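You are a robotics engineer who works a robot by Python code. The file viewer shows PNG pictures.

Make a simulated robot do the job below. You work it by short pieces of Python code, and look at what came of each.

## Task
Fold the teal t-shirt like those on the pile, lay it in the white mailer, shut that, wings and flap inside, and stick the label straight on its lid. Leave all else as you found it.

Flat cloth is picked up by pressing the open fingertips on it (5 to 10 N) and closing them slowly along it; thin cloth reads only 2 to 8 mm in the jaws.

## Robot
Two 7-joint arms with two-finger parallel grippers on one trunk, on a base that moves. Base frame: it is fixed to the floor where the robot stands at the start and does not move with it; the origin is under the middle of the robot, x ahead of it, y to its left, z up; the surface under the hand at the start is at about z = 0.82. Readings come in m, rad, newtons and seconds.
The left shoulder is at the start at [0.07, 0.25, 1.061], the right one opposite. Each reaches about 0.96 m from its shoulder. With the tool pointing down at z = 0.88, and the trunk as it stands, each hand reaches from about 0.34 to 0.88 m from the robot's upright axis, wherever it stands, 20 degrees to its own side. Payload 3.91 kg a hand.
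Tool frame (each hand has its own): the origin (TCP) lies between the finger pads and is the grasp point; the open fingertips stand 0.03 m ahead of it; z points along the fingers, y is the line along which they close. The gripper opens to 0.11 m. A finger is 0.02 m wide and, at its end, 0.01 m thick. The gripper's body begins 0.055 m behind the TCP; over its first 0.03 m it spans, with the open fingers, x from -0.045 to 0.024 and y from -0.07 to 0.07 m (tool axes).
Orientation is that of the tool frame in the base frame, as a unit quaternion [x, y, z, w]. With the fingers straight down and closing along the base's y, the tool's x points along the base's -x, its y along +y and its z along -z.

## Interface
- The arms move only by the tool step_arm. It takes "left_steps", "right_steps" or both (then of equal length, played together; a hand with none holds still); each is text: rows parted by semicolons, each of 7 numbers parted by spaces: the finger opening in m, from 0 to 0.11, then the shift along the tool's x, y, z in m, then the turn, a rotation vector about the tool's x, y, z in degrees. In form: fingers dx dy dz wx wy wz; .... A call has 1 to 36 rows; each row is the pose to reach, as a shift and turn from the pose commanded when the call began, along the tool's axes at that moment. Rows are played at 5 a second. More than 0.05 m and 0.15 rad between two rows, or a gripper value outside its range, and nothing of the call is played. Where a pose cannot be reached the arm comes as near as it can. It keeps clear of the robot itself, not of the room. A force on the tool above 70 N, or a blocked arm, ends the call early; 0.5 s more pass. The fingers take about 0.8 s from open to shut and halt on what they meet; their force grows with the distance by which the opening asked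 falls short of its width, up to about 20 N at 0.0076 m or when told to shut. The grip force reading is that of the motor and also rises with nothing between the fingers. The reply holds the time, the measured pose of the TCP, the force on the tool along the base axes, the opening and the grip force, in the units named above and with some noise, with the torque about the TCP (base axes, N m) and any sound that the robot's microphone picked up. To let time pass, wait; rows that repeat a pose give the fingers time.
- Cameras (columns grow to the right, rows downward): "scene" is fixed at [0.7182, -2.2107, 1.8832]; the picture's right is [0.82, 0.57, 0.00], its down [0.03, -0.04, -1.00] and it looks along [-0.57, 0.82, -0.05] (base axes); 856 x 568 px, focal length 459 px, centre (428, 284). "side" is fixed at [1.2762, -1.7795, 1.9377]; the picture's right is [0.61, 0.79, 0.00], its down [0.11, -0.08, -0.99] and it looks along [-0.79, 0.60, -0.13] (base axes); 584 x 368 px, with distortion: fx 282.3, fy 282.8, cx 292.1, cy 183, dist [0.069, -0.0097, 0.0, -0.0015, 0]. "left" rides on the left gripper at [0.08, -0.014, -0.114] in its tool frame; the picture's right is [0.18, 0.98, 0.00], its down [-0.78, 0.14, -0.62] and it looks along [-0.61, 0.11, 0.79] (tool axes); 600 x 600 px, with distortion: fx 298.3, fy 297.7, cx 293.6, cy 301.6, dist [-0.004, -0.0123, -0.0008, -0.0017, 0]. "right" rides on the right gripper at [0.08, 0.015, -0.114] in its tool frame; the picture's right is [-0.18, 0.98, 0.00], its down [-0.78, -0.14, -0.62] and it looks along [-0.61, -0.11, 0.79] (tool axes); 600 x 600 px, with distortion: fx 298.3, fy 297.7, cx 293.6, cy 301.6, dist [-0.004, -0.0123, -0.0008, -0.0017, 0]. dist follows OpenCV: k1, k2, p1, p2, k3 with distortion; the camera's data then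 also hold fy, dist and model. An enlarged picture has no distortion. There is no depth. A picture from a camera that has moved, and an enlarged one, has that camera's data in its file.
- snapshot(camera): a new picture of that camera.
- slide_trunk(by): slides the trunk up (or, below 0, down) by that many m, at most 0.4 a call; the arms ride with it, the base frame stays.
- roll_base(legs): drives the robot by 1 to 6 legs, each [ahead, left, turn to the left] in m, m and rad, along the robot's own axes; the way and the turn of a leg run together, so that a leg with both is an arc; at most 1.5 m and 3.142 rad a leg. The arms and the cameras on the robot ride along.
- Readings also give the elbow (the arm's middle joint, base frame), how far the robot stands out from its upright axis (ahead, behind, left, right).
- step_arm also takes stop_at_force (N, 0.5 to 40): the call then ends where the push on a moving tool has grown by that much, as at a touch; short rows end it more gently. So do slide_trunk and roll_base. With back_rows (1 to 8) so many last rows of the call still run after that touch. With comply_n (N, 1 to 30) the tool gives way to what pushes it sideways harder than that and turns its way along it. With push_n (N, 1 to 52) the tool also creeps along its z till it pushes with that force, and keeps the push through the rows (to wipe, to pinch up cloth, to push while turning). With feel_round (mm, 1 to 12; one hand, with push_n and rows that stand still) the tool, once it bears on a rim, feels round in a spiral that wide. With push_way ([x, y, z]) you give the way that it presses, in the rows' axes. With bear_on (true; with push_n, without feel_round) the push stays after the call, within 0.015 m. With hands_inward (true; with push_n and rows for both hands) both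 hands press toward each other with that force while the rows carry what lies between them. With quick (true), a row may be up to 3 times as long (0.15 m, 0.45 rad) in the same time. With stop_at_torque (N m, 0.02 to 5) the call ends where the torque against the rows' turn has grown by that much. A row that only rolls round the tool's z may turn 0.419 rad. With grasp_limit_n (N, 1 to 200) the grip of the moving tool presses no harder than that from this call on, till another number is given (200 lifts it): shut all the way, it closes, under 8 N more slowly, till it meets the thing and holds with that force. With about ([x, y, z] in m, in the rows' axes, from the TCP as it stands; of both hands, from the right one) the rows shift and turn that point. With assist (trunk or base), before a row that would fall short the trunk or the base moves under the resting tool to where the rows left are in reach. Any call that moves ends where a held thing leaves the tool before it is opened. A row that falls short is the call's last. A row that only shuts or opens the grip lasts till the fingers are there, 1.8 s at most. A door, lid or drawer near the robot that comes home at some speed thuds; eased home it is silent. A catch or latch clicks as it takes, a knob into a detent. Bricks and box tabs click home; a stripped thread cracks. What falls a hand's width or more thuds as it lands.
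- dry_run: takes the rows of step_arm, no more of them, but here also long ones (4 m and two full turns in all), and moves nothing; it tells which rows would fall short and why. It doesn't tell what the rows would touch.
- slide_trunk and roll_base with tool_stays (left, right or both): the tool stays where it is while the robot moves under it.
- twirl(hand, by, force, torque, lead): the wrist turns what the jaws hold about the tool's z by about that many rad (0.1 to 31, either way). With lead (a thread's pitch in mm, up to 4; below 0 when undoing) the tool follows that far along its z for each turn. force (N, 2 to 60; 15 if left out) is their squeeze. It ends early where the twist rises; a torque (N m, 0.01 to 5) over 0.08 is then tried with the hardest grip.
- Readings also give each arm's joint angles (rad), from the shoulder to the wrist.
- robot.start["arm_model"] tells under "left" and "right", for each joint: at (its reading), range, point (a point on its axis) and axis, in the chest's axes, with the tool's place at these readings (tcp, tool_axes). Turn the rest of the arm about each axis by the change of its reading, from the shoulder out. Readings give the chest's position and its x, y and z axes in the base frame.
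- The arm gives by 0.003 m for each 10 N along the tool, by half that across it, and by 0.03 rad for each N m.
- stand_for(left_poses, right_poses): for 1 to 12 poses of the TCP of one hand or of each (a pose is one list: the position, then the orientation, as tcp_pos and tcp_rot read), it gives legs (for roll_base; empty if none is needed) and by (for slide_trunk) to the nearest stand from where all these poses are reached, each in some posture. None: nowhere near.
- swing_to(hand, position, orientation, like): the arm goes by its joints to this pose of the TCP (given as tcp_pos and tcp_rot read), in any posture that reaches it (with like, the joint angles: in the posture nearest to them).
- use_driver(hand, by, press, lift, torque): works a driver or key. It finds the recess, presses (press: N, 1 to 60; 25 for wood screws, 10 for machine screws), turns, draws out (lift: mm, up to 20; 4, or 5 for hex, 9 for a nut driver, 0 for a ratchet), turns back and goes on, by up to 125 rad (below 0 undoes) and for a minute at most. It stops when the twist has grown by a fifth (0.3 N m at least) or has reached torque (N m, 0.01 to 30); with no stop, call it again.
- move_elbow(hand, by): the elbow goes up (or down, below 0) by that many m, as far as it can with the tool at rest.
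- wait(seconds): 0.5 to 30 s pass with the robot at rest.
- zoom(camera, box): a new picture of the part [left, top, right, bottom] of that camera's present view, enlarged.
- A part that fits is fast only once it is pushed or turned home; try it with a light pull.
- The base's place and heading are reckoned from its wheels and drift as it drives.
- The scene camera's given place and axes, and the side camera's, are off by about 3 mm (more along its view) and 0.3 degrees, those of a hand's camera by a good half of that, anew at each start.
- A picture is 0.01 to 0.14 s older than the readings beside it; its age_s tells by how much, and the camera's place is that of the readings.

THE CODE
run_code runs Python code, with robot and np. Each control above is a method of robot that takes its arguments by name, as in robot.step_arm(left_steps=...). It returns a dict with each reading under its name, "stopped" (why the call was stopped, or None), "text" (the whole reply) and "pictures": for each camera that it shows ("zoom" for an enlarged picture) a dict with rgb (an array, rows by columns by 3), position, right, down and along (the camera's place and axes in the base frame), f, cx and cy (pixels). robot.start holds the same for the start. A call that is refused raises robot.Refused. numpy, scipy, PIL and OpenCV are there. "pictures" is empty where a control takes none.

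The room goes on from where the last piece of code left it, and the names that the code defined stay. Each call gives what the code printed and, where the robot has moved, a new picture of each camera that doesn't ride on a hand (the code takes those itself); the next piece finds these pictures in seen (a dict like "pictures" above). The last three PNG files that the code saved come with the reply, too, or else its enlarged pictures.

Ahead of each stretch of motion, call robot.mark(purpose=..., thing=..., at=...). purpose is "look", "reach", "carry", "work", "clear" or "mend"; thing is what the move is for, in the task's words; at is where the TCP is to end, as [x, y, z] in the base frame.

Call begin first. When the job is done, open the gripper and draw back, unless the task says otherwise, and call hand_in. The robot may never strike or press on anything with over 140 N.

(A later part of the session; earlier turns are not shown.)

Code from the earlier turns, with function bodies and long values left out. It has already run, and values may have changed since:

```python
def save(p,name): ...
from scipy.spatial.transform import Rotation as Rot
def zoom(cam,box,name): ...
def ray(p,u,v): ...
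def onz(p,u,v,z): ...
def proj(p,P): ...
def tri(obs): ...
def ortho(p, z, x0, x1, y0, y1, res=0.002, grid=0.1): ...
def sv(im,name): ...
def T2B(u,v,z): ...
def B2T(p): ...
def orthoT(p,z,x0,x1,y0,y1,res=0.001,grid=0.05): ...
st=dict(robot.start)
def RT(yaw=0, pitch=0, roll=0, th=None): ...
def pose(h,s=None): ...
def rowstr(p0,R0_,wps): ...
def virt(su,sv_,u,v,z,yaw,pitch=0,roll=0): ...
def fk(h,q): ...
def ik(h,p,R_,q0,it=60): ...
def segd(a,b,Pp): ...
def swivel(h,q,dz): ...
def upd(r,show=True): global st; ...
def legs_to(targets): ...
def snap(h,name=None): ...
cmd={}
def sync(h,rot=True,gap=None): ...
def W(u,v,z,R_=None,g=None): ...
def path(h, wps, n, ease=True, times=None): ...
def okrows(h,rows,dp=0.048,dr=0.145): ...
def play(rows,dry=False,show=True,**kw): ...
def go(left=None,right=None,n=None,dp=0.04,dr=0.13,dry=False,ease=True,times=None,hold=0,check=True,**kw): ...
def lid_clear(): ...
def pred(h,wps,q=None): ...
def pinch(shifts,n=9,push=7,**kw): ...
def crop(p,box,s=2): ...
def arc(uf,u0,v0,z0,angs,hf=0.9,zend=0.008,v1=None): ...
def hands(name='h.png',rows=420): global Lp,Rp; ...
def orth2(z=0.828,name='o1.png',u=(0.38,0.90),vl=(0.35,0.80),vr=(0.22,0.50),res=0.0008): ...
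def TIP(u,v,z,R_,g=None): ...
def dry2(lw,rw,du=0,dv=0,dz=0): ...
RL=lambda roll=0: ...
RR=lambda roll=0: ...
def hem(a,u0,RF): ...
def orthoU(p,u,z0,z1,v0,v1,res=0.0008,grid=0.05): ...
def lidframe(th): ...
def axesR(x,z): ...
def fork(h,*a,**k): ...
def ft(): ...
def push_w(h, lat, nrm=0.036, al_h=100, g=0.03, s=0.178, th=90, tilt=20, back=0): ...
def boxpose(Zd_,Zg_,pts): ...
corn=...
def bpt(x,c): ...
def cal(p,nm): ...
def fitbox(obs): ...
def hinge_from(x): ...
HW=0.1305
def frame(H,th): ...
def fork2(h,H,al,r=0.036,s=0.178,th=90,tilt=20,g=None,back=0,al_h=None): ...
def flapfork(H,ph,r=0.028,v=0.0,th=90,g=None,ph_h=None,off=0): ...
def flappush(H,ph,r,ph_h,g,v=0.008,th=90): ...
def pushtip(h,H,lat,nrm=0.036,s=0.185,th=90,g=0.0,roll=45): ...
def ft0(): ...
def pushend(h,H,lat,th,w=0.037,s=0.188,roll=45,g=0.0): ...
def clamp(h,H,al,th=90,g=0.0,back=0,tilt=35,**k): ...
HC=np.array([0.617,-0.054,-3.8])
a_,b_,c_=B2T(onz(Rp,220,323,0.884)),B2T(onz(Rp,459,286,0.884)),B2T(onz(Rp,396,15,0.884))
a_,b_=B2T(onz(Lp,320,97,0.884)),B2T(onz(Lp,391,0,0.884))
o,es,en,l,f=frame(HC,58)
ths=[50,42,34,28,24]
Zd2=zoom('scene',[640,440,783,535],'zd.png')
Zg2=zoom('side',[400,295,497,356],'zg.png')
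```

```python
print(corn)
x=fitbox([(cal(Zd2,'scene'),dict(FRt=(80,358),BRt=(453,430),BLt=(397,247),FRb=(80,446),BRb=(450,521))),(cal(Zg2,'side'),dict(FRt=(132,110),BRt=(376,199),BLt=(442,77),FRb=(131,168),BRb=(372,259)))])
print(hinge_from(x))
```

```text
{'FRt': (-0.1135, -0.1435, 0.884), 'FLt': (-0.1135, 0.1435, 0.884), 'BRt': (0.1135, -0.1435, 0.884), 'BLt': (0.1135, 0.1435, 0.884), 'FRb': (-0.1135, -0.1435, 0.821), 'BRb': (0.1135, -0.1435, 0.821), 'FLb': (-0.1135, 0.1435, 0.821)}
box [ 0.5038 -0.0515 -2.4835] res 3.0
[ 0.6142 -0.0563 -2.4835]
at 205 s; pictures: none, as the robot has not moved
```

```python
HC=np.array([0.615,-0.056,-2.8])
def lidpress(H,s,lat,th,R_,clear=0.0,g=0.0):
    o,es,en,l,f=frame(H,th); tgt=o+s*es+lat*l-(0.00135+clear)*en
    ax=[B2T(R_.apply(a)) for a in np.eye(3)]
    cs=[a*0.009*ax[0]+b*(0.009+g/2)*ax[1] for a in(-1,1) for b in(-1,1)]
    c=max(cs,key=lambda c:c@en)
    return TIP(*(tgt-c),R_,g)
RA=Rot.from_euler('z',HC[2],degrees=True)*RT(-90,roll=20)
p0,R0,g0=cmd['right']; print(B2T(p0+0.03*R0.apply([0,0,1])))
fin=lidpress(HC,0.075,-0.005,24,RA,clear=0.002); print(B2T(fin[0]+0.03*RA.apply([0,0,1])))
Rm=Rot.from_euler('z',HC[2],degrees=True)*RT(-90,roll=35)
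wp=[TIP(0.435,-0.208,0.952,R0,0.0),TIP(0.485,-0.185,0.975,Rm,0.0),TIP(0.54,-0.085,0.95,RA,0.0),fin]
pred('right',wp)
robot.mark(purpose='reach',thing='white mailer lid',at=[float(v) for v in fin[0]])
go(right=wp,n=12,dp=0.035)
ft()
Zd2=zoom('scene',[640,440,783,535],'zd.png')
Zg2=zoom('side',[400,295,497,356],'zg.png')
hands('h.png',rows=600)
```

```text
[ 0.4227 -0.176   0.9226]
[ 0.5571 -0.0497  0.9186]
right [ 0.4336 -0.2292  0.9732] [ 1.49  1.   -1.55  1.81 -1.05  0.96 -0.88] e 0.0000 elb [ 0.157 -0.619  1.122] lid 0.234
right [ 0.4842 -0.2022  0.9996] [ 1.61  0.81 -1.59  1.63 -1.13  1.12 -0.79] e 0.0000 elb [ 0.213 -0.57   1.151] lid 0.170
right [ 0.5395 -0.0952  0.9782] [ 1.67  0.42 -1.69  1.34 -1.25  1.23 -0.65] e 0.0001 elb [ 0.294 -0.44   1.176] lid 0.087
right [ 0.5566 -0.06    0.9468] [ 1.62  0.32 -1.7   1.22 -1.27  1.2  -0.68] e 0.0000 elb [ 0.308 -0.4    1.158] lid 0.070
t 207.4 stopped: None | sound: None
  left T [0.4234 0.0821 0.9119] F [ 2.3 -3.1 -2.4] gap 0.0026 gf 20.1 elb [0.255 0.404 1.056] q [ 1.35  0.55 -2.13  2.06 -0.65 -1.78  2.14]
  right T [ 0.5566 -0.0602  0.9472] F [-0.7 -0.3  1.5] gap 0.0 gf 16.1 elb [ 0.305 -0.403  1.164] q [ 1.64  0.33 -1.72  1.24 -1.26  1.19 -0.67]
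  > right joints allow a turn about the tool's z of: [4.014, -2.269]
  left F [ 2.27 -3.08 -2.4 ] T [ 0.05  -0.729  0.39 ]
  right F [-0.67 -0.26  1.5 ] T [ 0.001 -0.041 -0.03 ]
at 207 s; pictures: scene, side, zd.png, zg.png, h.png
```

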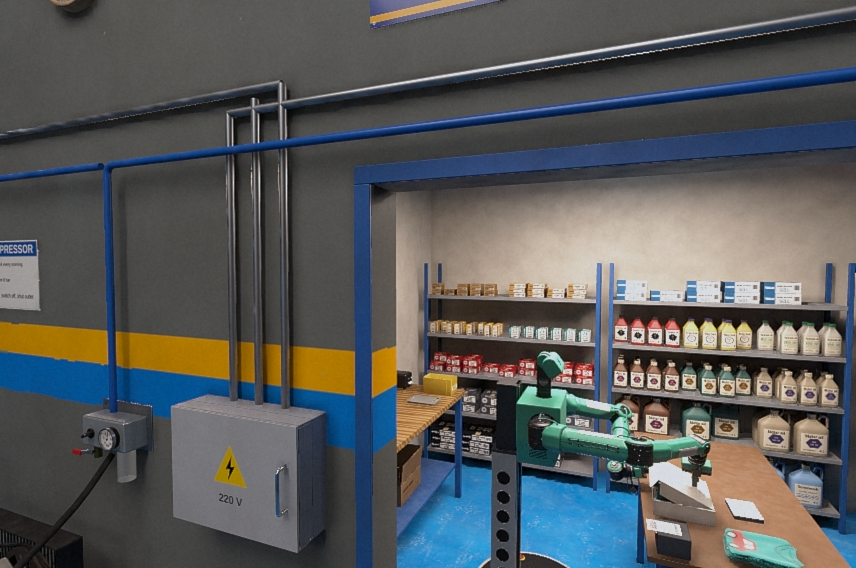

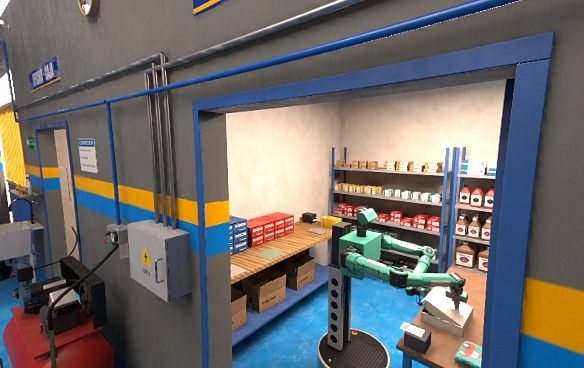

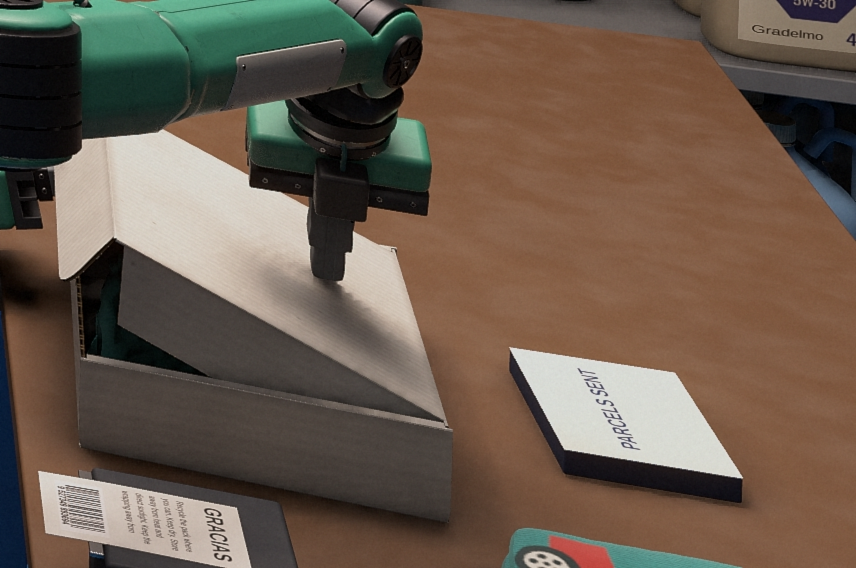

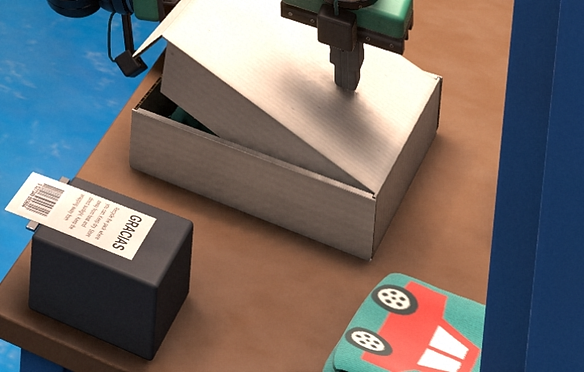

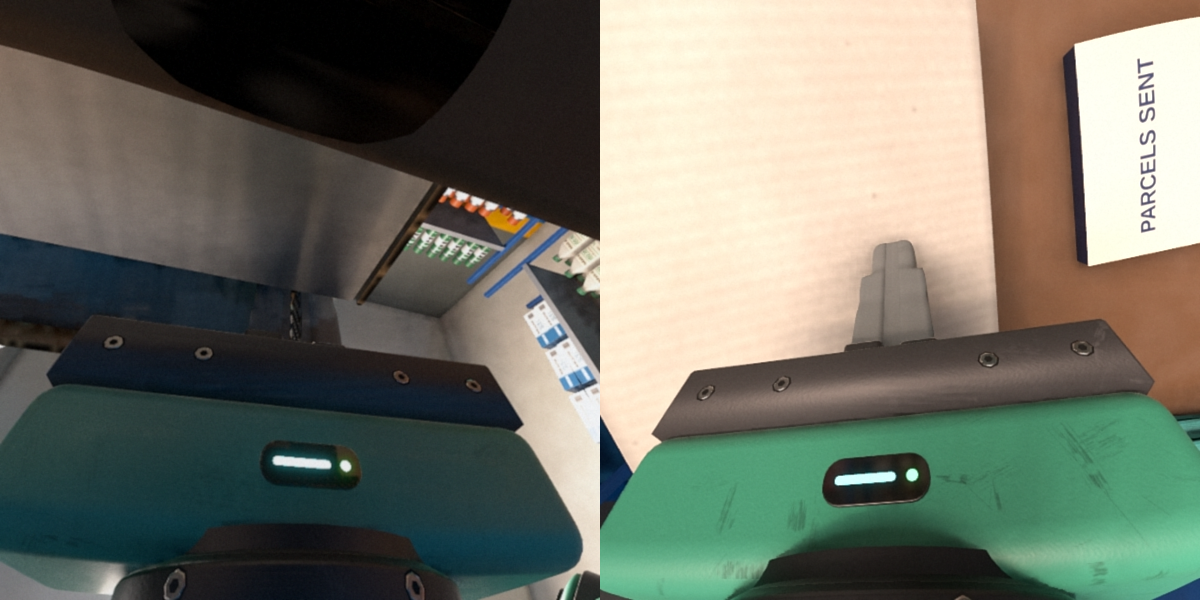

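```python
def tr2(a,b): 
    r=tri([(cal(Zd2,'scene'),*a),(cal(Zg2,'side'),*b)]); return r
for nm,a,b in [('lid corner',(116,240),(162,35)),('flap corner',(63,280),(133,57)),('wing corner',(119,322),(163,88)),('tip',(330,279),(347,91))]:
    r=tr2(a,b); print(nm,r, B2T(r[0] if isinstance(r,tuple) else r))
pl,Rl,gl=cmd['left']; print(B2T(pl+0.03*Rl.apply([0,0,1])),[B2T(Rl.apply(a)).round(3) for a in np.eye(3)],gl)
```

```text
lid corner (array([ 0.4355, -0.0844,  0.9693]), [4.110498508816751e-05, 4.110498508813102e-05]) [ 0.4059 -0.1788  0.9693]
flap corner (array([ 0.4002, -0.0722,  0.9248]), [0.00044823791918942763, 0.0004482379191893887]) [ 0.3743 -0.1591  0.9248]
wing corner (array([ 0.4377, -0.0792,  0.9089]), [0.0007428679316797512, 0.0007428679316796106]) [ 0.4093 -0.1742  0.9089]
tip (array([0.5575, 0.0621, 0.914 ]), [0.0015498575862165106, 0.001549857586216423]) [ 0.5574 -0.0629  0.914 ]
[0.4532 0.0824 0.9176] [array([ 0.186, -0.127, -0.974]), array([ 0.009,  0.992, -0.127]), array([0.982, 0.015, 0.186])] 0.0
at 207 s; pictures: none, as the robot has not moved
```

```python
o,es,en,l,f=frame(HC,24); up=np.array([0,0,1.]); a=np.radians(10)
RB=axesR(f*np.sin(a)-up*np.cos(a), f*np.cos(a)+up*np.sin(a))
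def flapB(H,th,ph,r=0.04,lat=0.0,off=0.0,g=0.0):
    o,es,en,l,f=frame(H,th); ef=lambda a: es*np.cos(np.radians(a))+en*np.sin(np.radians(a))
    p=o+0.222*es+r*ef(ph)-(0.00135+off)*ef(ph+90)+lat*l
    return TIP(*(p-0.009*B2T(RB.apply([1,0,0]))),RB,g)
pl,Rl,gl=cmd['left']; zt=Rl.apply([0,0,1])
pre=flapB(HC,24,79,off=0.012); print(B2T(pre[0]+0.03*RB.apply([0,0,1])))
wp=[(pl,Rl,0.018),(pl-0.05*zt,Rl,0.018),TIP(0.362,0.075,0.903,Rl,0.014),TIP(0.348,0.02,0.93,RB,0.0),TIP(0.358,-0.035,0.95,RB,0.0),pre]
pred('left',wp+[flapB(HC,19,108),flapB(HC,12,106)])
print(dry2(wp+[flapB(HC,19,108),flapB(HC,12,106)],None))
robot.mark(purpose='clear',thing='white mailer wing',at=[float(v) for v in wp[2][0]])
play({'left':[(pl,Rl,0.018)]})
ft()
Zd2=zoom('scene',[640,440,783,535],'zd.png')
Zg2=zoom('side',[400,295,497,356],'zg.png')
```

```text
[ 0.377  -0.0444  0.956 ]
left [0.4238 0.0819 0.912 ] [ 1.35  0.55 -2.13  2.05 -0.64 -1.77  2.15] e 0.0000 elb [0.256 0.403 1.055] lid 0.381
left [0.3746 0.0812 0.9027] [ 1.3   0.54 -2.17  2.14 -0.71 -1.88  2.11] e 0.0000 elb [0.252 0.401 1.038] lid 0.413
left [0.3325 0.0746 0.8974] [ 1.25  0.52 -2.2   2.2  -0.78 -1.99  2.05] e 0.0002 elb [0.251 0.391 1.018] lid 0.429
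left [0.3185 0.0214 0.9248] [ 1.23  0.42 -2.11  2.24 -0.76 -1.99  1.81] e 0.0002 elb [0.265 0.356 1.01 ] lid 0.409
left [ 0.3285 -0.0336  0.9448] [ 1.22  0.3  -2.    2.17 -0.69 -1.99  1.73] e 0.0002 elb [0.28  0.307 1.002] lid 0.377
left [ 0.3475 -0.0429  0.9508] [ 1.24  0.29 -1.97  2.13 -0.65 -1.94  1.74] e 0.0000 elb [0.283 0.304 1.009] lid 0.372
left [ 0.3722 -0.0441  0.918 ] [ 1.21  0.29 -1.99  2.03 -0.66 -1.87  1.81] e 0.0000 elb [0.279 0.305 0.998] lid 0.373
left [ 0.3685 -0.0439  0.8918] [ 1.17  0.28 -2.02  1.98 -0.7  -1.87  1.85] e 0.0000 elb [0.273 0.302 0.984] lid 0.377
every row is in reach
t 208.0 stopped: None | sound: None
  left T [0.4234 0.0819 0.9111] F [ 0.6 -2.8 -3.5] gap 0.0186 gf 0.0 elb [0.255 0.404 1.056] q [ 1.35  0.55 -2.13  2.06 -0.65 -1.77  2.15]
  right T [ 0.5565 -0.0603  0.947 ] F [-0.5 -0.2  2.1] gap 0.0 gf 15.9 elb [ 0.305 -0.403  1.164] q [ 1.64  0.33 -1.72  1.24 -1.26  1.19 -0.67]
  > left joints allow a turn about the tool's z of: [5.585, -2.269]
  left F [ 0.59 -2.8  -3.5 ] T [-0.065 -0.467  0.36 ]
  right F [-0.46 -0.2   2.1 ] T [ 0.02  -0.046 -0.03 ]
at 208 s; pictures: scene, side, zd.png, zg.png
```

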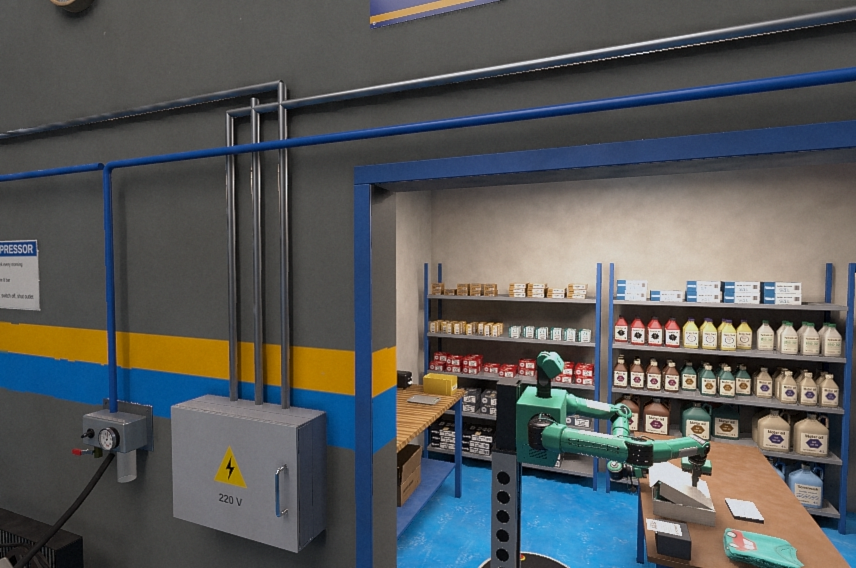

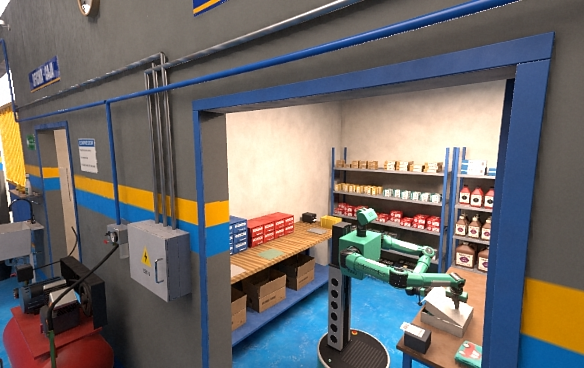

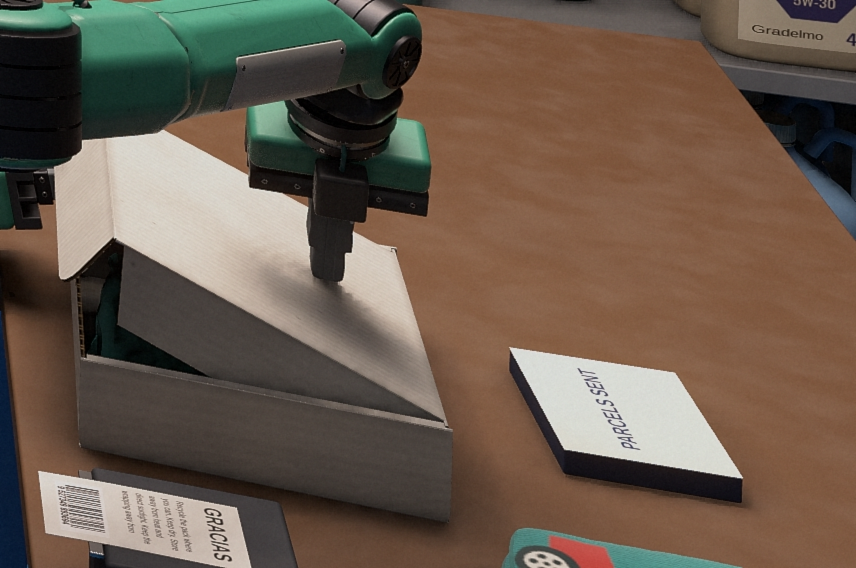

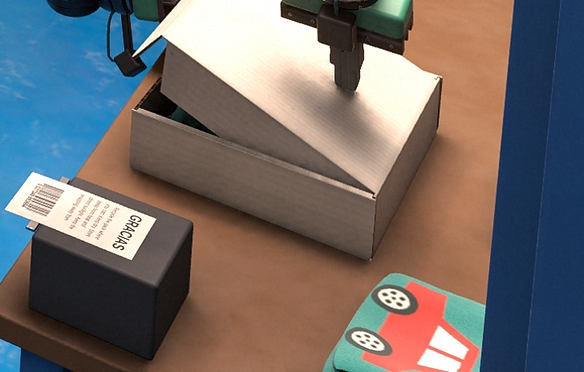

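```python
pre=flapB(HC,23,79,off=0.008)
wp=[(pl-0.05*zt,Rl,0.018),TIP(0.364,0.075,0.903,Rl,0.014),TIP(0.352,0.025,0.925,RB,0.0),TIP(0.361,-0.03,0.946,RB,0.0),pre]
robot.mark(purpose='reach',thing='white mailer flap',at=[float(v) for v in pre[0]])
go(left=wp,n=13,dp=0.03)
ft()
Zd2=zoom('scene',[640,440,783,535],'zd.png')
Zg2=zoom('side',[400,295,497,356],'zg.png')
hands('h.png',rows=600)
```

```text
t 211.0 stopped: None | sound: None
  left T [ 0.3491 -0.0425  0.9448] F [ 0.6 -2.8 -3.6] gap 0.0 gf 15.9 elb [0.209 0.334 0.898] q [ 0.88  0.37 -1.64  2.13 -0.9  -1.68  1.47]
  right T [ 0.5565 -0.0599  0.9469] F [-0.3  0.7  2.2] gap 0.0 gf 15.8 elb [ 0.306 -0.402  1.163] q [ 1.64  0.33 -1.72  1.24 -1.26  1.19 -0.67]
  > left joints allow a turn about the tool's z of: [4.887, -2.094]
  left F [ 0.59 -2.8  -3.6 ] T [-0.089 -0.482  0.35 ]
  right F [-0.26  0.67  2.2 ] T [ 0.049 -0.011 -0.02 ]
at 211 s; pictures: scene, side, zd.png, zg.png, h.png
```

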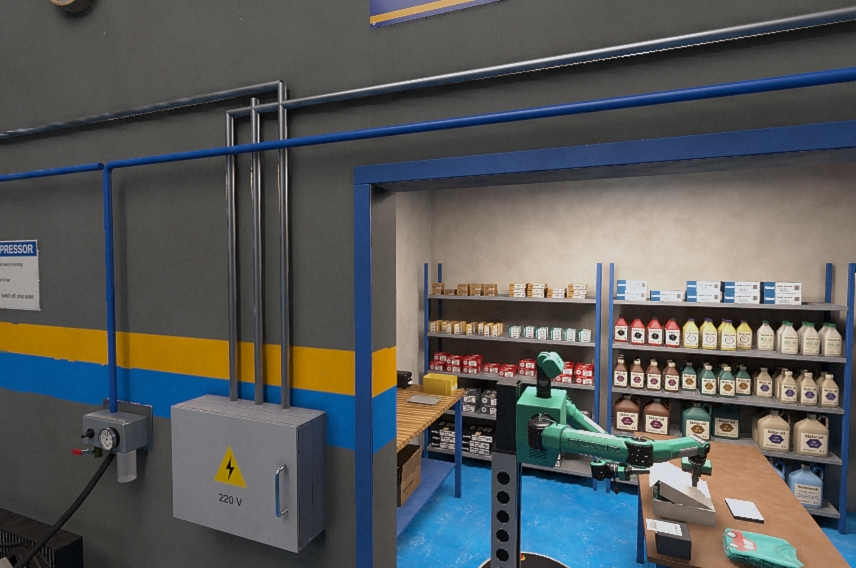

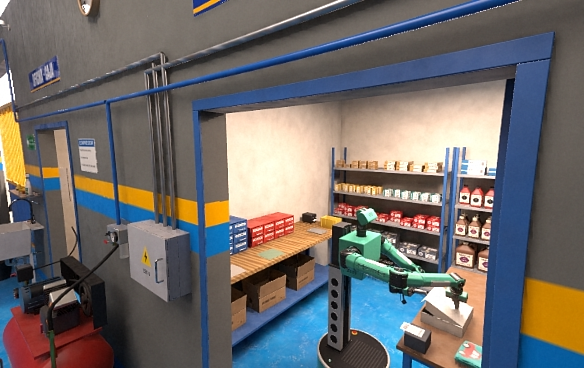

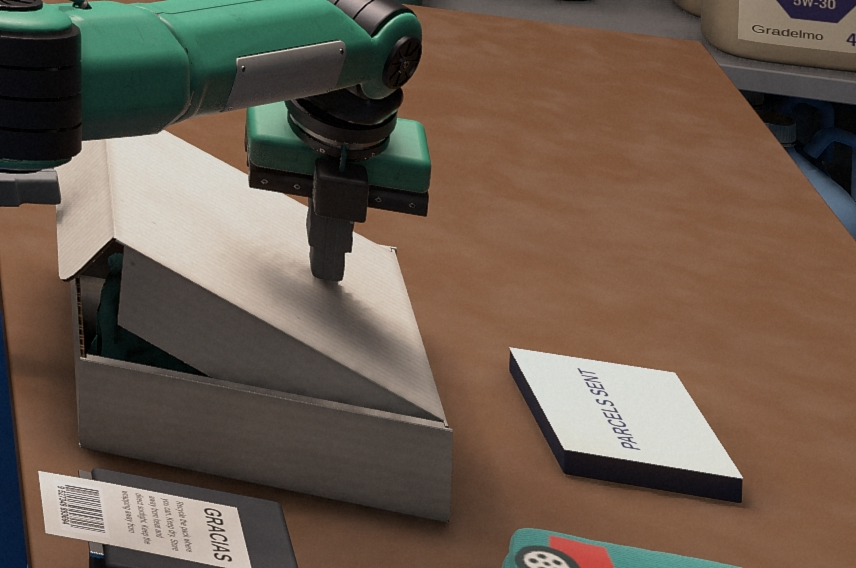

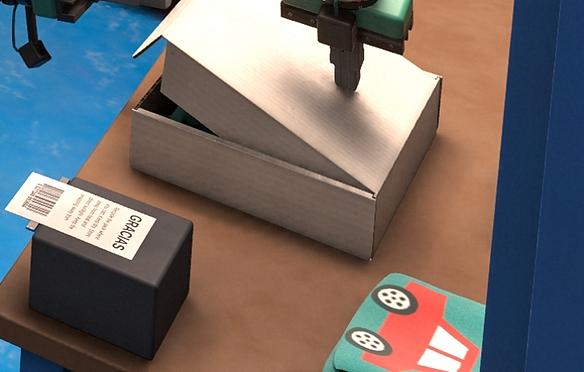

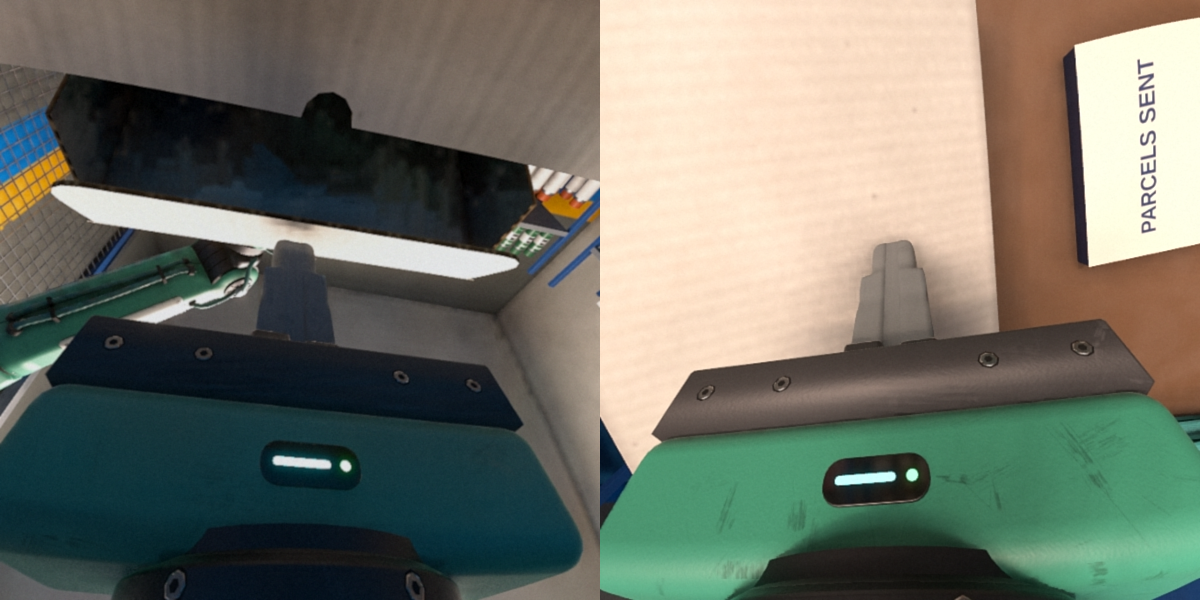

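```python
import cv2
def overlay(p,H,th,ph,name):
    im=np.ascontiguousarray(p['rgb'].copy()); o,es,en,l,f=frame(H,th); ef=lambda a: es*np.cos(np.radians(a))+en*np.sin(np.radians(a))
    S=2; im=cv2.resize(im,None,fx=S,fy=S)
    def line(a,b,c):
        q=np.array([proj(p,T2B(*(a+(b-a)*t)))[0] for t in np.linspace(0,1,9)])*S
        cv2.polylines(im,[q.round().astype(np.int32)],False,c,1)
    w=o-0.224*f+np.array([0,0,0.002]); line(w-0.1435*l,w+0.1435*l,(255,0,0)); line(w,w-np.array([0,0,0.012]),(255,0,0))
    c=o+0.222*es; line(c-0.1305*l,c+0.1305*l,(0,255,0)); e=c+0.057*ef(ph); line(e-0.115*l,e+0.115*l,(0,255,255))
    sv(im[:700],name)
overlay(Lp,HC,23,79,'ov.png')
```

```text
at 211 s; pictures: ov.png
```

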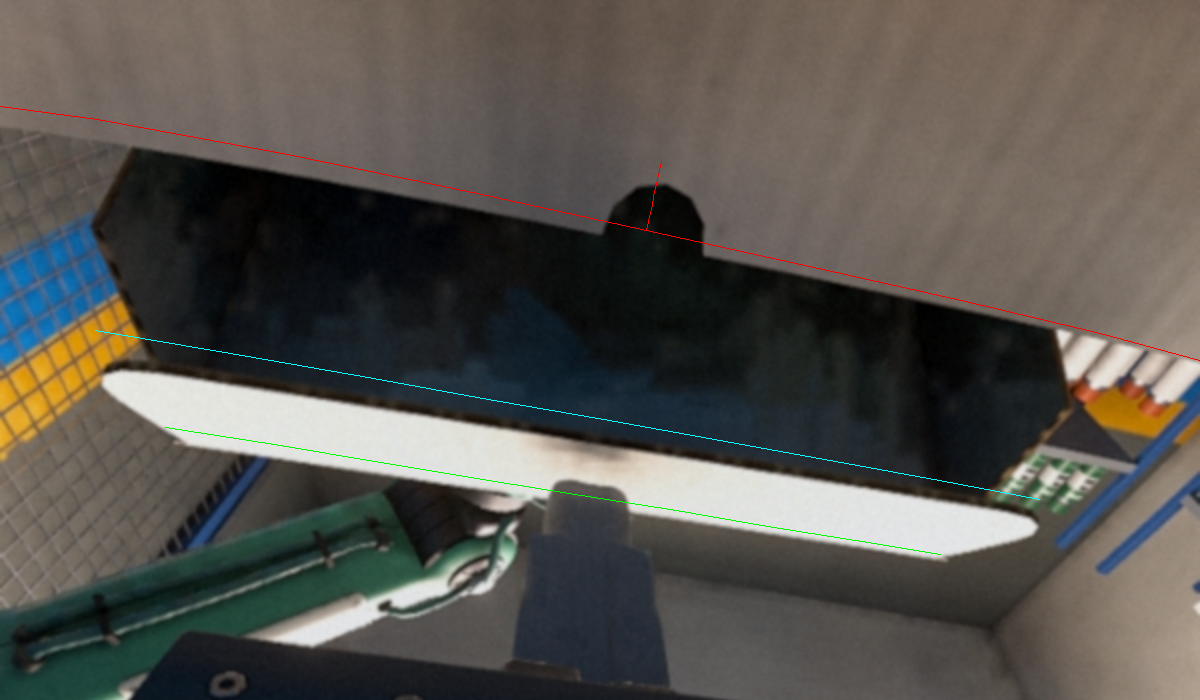

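```python
A=lambda th,s=0.075: lidpress(HC,s,-0.005,th,RA,clear=0.0033)
seq=[(22.7,80),(21.5,90),(20,100),(18.5,109)]
lw=[flapB(HC,t,p,r=0.041) for t,p in seq]; rw=[A(t) for t,p in seq]
robot.mark(purpose='work',thing='white mailer flap',at=[float(v) for v in lw[-1][0]])
go(left=lw,right=rw,n=10,times=[1,2,3,4])
ft()
Zd2=zoom('scene',[640,440,783,535],'zd.png')
Zg2=zoom('side',[400,295,497,356],'zg.png')
hands('h0.png',rows=600); overlay(Lp,HC,18.5,109,'ov.png')
Zd2=zoom('scene',[640,440,783,535],'zd.png')
Zg2=zoom('side',[400,295,497,356],'zg.png')
```

```text
t 213.2 stopped: None | sound: None
  left T [ 0.3712 -0.0438  0.9151] F [-1.2 -2.2 -3.3] gap 0.0 gf 16.1 elb [0.205 0.336 0.895] q [ 0.87  0.38 -1.65  2.04 -0.91 -1.62  1.56]
  right T [ 0.5543 -0.0596  0.9422] F [0.5 0.3 1.4] gap 0.0 gf 16.1 elb [ 0.305 -0.403  1.161] q [ 1.63  0.33 -1.72  1.25 -1.27  1.18 -0.66]
  > left joints allow a turn about the tool's z of: [5.061, -1.92]
  > right joints allow a turn about the tool's z of: [4.014, -2.269]
  left F [-1.21 -2.19 -3.3 ] T [-0.093 -0.502  0.34 ]
  right F [0.48 0.3  1.4 ] T [ 0.004 -0.073 -0.03 ]
at 213 s; pictures: scene, side, ov.png, zd.png, zg.png
```

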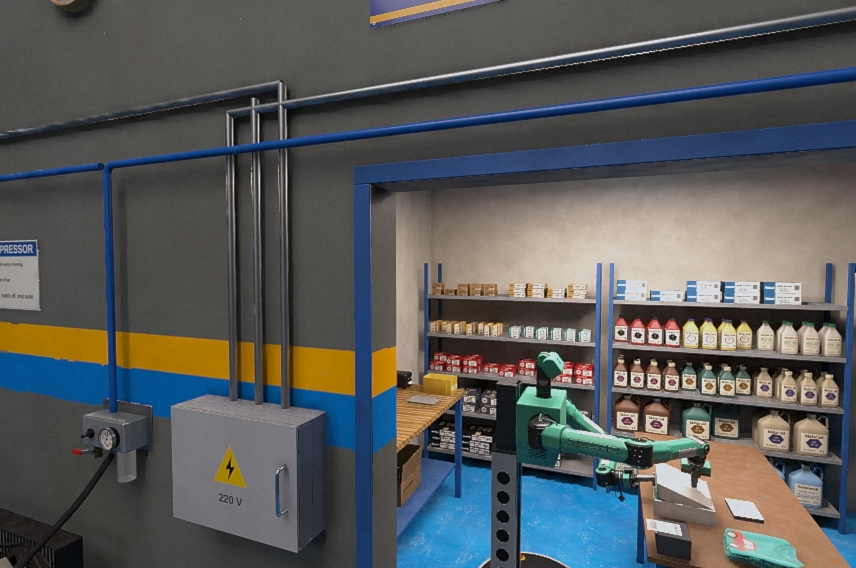

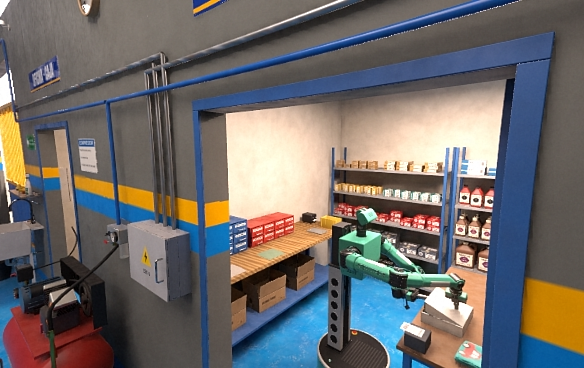

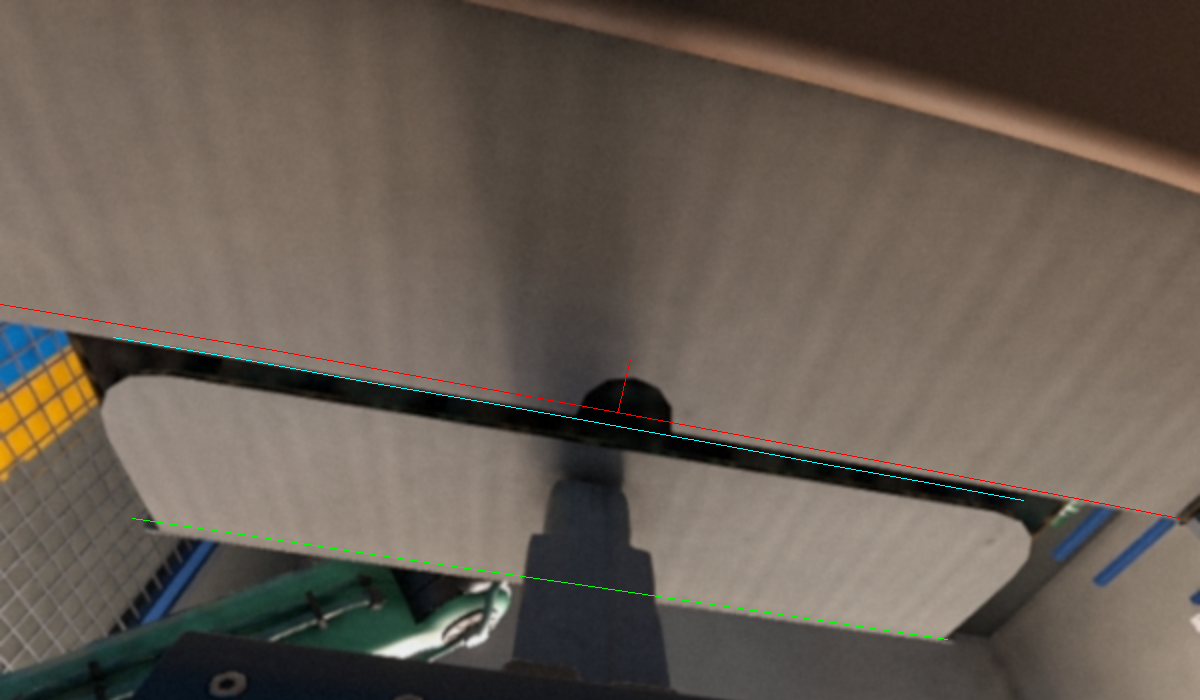

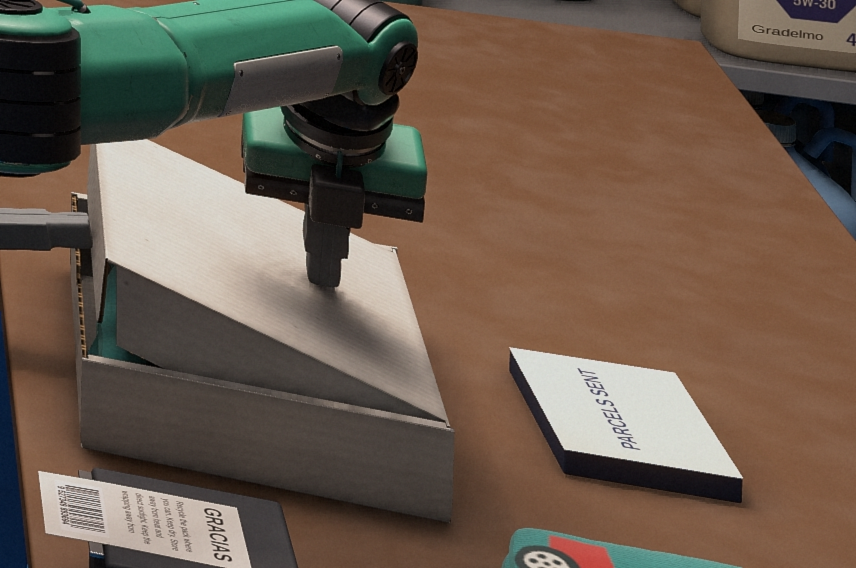

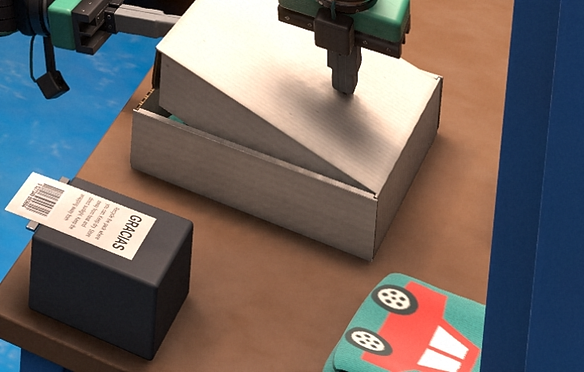

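```python
Zs=zoom('scene',[645,470,690,510],'zs.png'); Zt=zoom('side',[415,297,445,320],'zt.png')
for nm,a,b in [('lid corner',(108,260),(157,47)),('FRt',(81,358),(132,110))]:
    r=tr2(a,b); print(nm,r[1], B2T(r[0]))
Zr=zoom('right',[0,0,600,300],'zr.png')
```

```text
lid corner [0.00022726418862347342, 0.00022726418862306798] [ 0.4013 -0.1762  0.9529]
FRt [0.0007492442654600929, 0.0007492442654602029] [ 0.3846 -0.1906  0.8841]
at 213 s; pictures: zs.png, zt.png, zr.png
```

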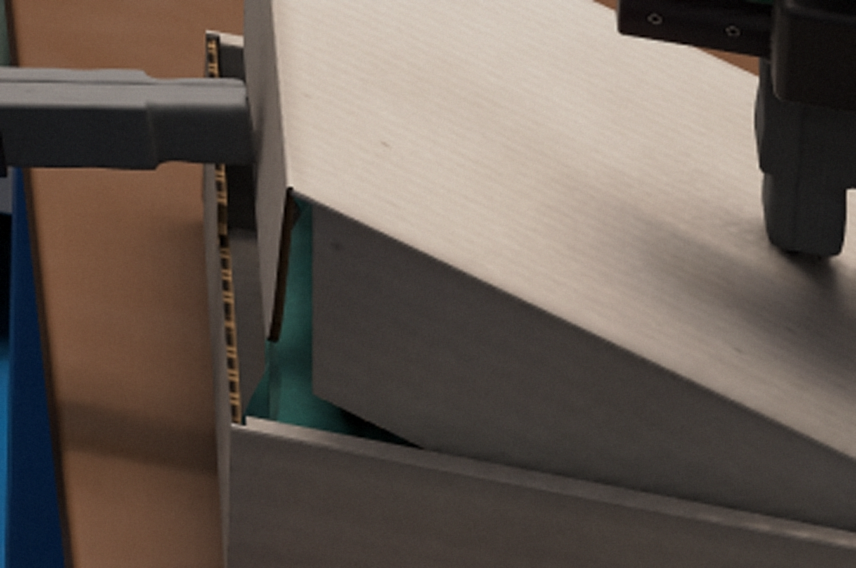

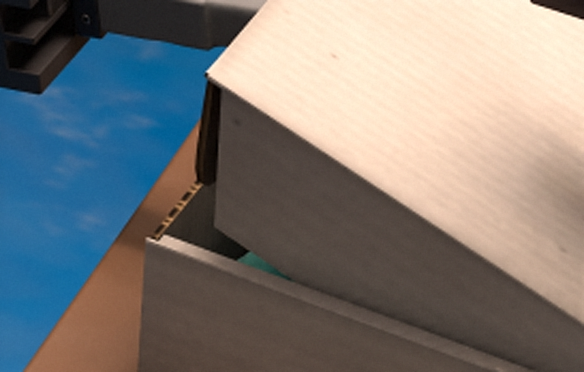

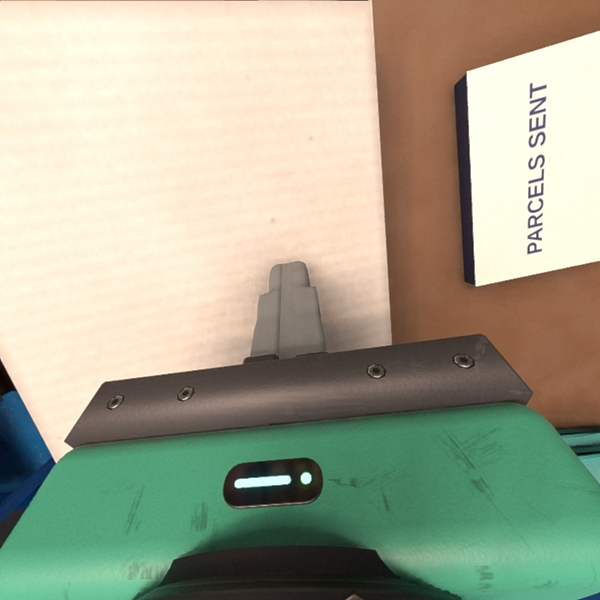

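```python
def tr3(a,b): r=tri([(cal(Zs,'scene'),*a),(cal(Zt,'side'),*b)]); return B2T(r[0]),round(r[1][0],4)
o,es,en,l,f=frame(HC,0)
for nm,a,b in [('lid corner outer',(288,188),(206,73)),('flap bottom outer',(269,341),(200,181)),('wall outer',(231,425),(147,238)),('wall inner',(244,422),(161,237))]:
    p,e=tr3(a,b); print(nm,p,e,'f %.4f l %.4f'%((p-o)@f,(p-o)@l))
```

```text
lid corner outer [ 0.4001 -0.177   0.9535] 0.0004 f -0.2087 l -0.1313
flap bottom outer [ 0.3971 -0.1625  0.8997] 0.0001 f -0.2124 l -0.1170
wall outer [ 0.3853 -0.188   0.8833] 0.0003 f -0.2230 l -0.1430
wall inner [ 0.3892 -0.1829  0.8827] 0.0001 f -0.2194 l -0.1378
at 213 s; pictures: none, as the robot has not moved
```

```python
pB=cmd['left'][0].copy()
dB=lambda df,dz:(pB+T2B(*(df*f+dz*up)),RB,0.0)
lw=[dB(-0.0005,-0.009),dB(-0.001,-0.017),dB(-0.003,-0.0175)]; rw=[A(16),A(13.5),A(10.5)]
robot.mark(purpose='work',thing='white mailer lid',at=[float(v) for v in rw[-1][0]])
go(left=lw,right=rw,n=8,times=[1,2,3])
ft()
Zd2=zoom('scene',[640,440,783,535],'zd.png')
Zs=zoom('scene',[645,470,690,510],'zs.png'); Zt=zoom('side',[415,297,445,320],'zt.png')
```

```text
t 215.3 stopped: None | sound: None
  left T [ 0.3685 -0.0439  0.8969] F [-0.8 -2.7 -4.6] gap 0.0 gf 16.2 elb [0.201 0.335 0.89 ] q [ 0.85  0.37 -1.67  2.   -0.93 -1.62  1.59]
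  right T [ 0.5518 -0.0596  0.935 ] F [ 2.7 -0.6  7.3] gap 0.0 gf 16.1 elb [ 0.305 -0.405  1.158] q [ 1.62  0.34 -1.73  1.26 -1.28  1.16 -0.66]
  > left joints allow a turn about the tool's z of: [5.061, -1.745]
  > right joints allow a turn about the tool's z of: [4.014, -2.269]
  left F [-0.82 -2.69 -4.6 ] T [-0.088 -0.431  0.39 ]
  right F [ 2.73 -0.62  7.3 ] T [-0.033 -0.054 -0.02 ]
at 215 s; pictures: scene, side, zd.png, zs.png, zt.png
```

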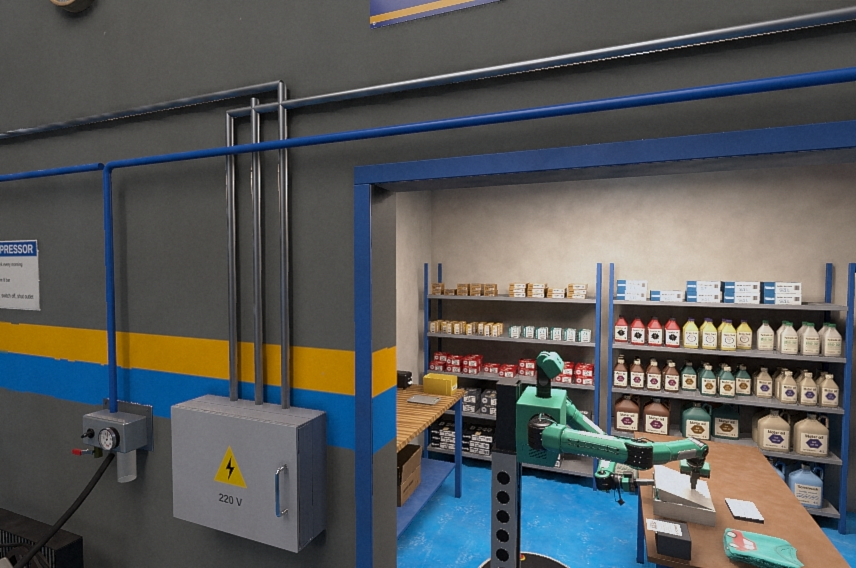

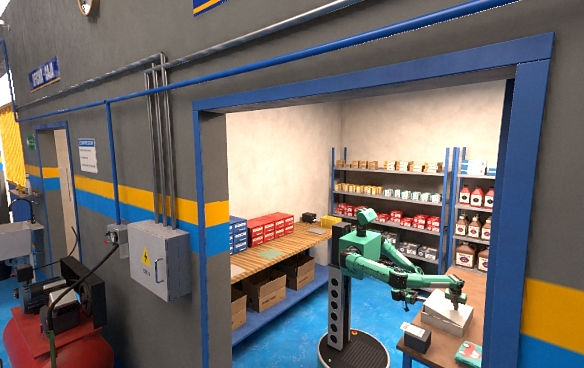

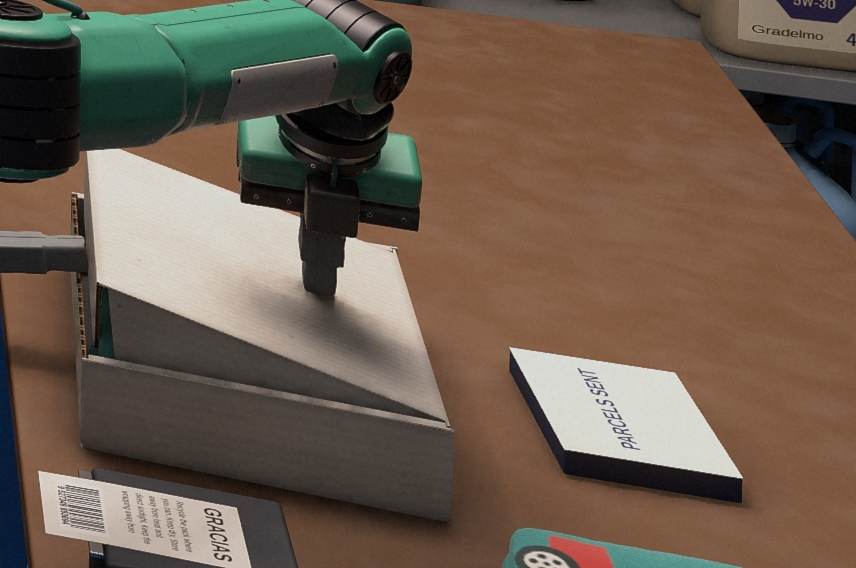

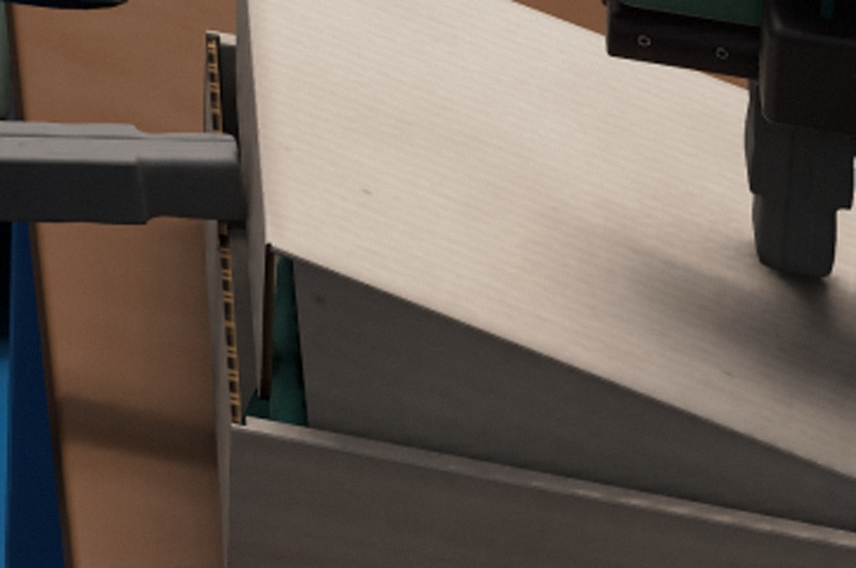

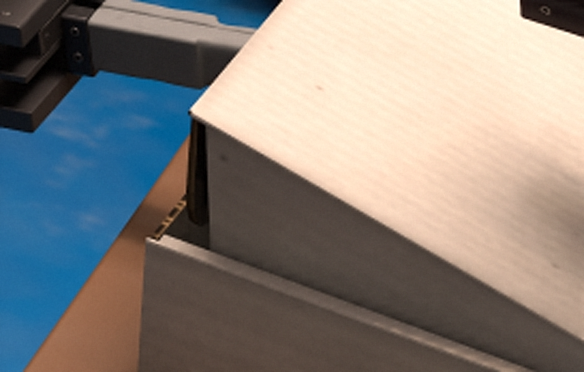

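```python
for nm,a,b in [('lid corner outer',(267,244),(190,113)),('flap bottom outer',(259,397),(189,222)),('wall outer',(231,425),(147,238))]:
    p,e=tr3(a,b); print(nm,p,e,'f %.4f l %.4f'%((p-o)@f,(p-o)@l))
hands('h.png',rows=600)
```

```text
lid corner outer [ 0.395  -0.176   0.9346] 0.0006 f -0.2139 l -0.1306
flap bottom outer [ 0.3946 -0.165   0.8827] 0.0001 f -0.2148 l -0.1196
wall outer [ 0.3853 -0.188   0.8833] 0.0003 f -0.2230 l -0.1430
at 215 s; pictures: h.png
```

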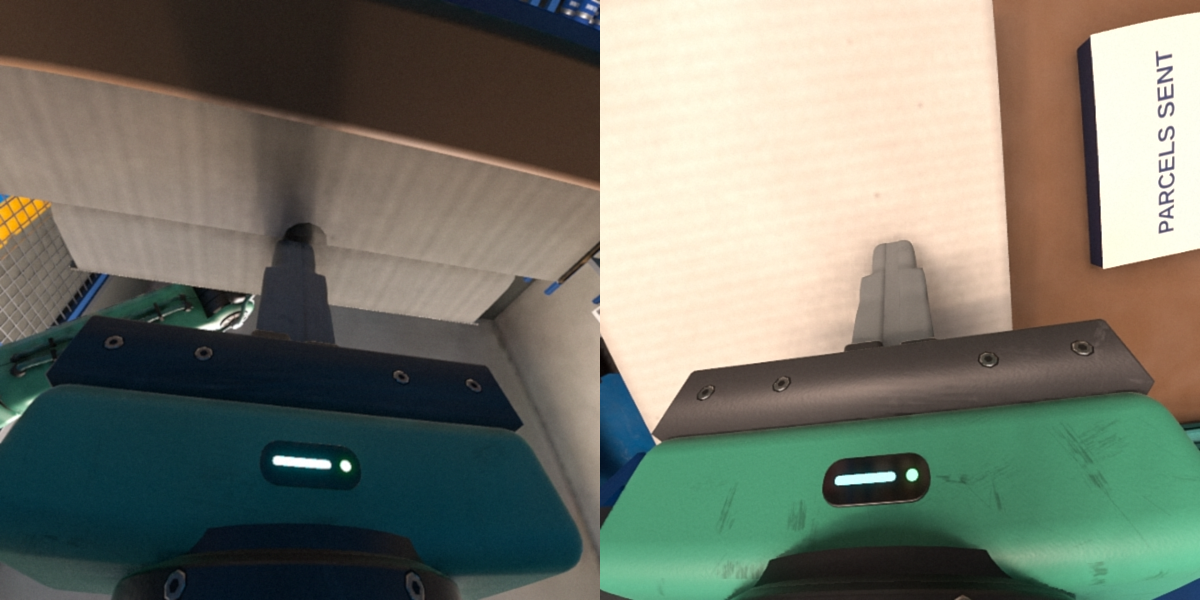

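```python
lw=[dB(-0.004,-0.0205),dB(-0.007,-0.0205),dB(-0.022,-0.012)]; rw=[A(7.5),A(6),A(4.5)]
robot.mark(purpose='work',thing='white mailer lid',at=[float(v) for v in rw[-1][0]])
go(left=lw,right=rw,n=8,times=[1.2,2,3])
ft()
Zd2=zoom('scene',[640,440,783,535],'zd.png')
Zs=zoom('scene',[645,470,690,510],'zs.png'); Zt=zoom('side',[415,297,445,320],'zt.png')
```

```text
t 217.3 stopped: None | sound: None
  left T [ 0.3504 -0.0425  0.9031] F [ 0.9 -2.6 -3.5] gap 0.0 gf 15.7 elb [0.196 0.336 0.885] q [ 0.83  0.38 -1.68  2.05 -0.96 -1.65  1.55]
  right T [ 0.5499 -0.0595  0.9259] F [ 1.4 -0.4  4.7] gap 0.0 gf 15.7 elb [ 0.305 -0.406  1.154] q [ 1.61  0.34 -1.73  1.26 -1.29  1.15 -0.65]
  > left joints allow a turn about the tool's z of: [4.887, -1.745]
  > right joints allow a turn about the tool's z of: [4.014, -2.269]
  left F [ 0.86 -2.55 -3.5 ] T [-0.079 -0.484  0.32 ]
  right F [ 1.44 -0.43  4.7 ] T [-0.018 -0.078 -0.03 ]
at 217 s; pictures: scene, side, zd.png, zs.png, zt.png
```

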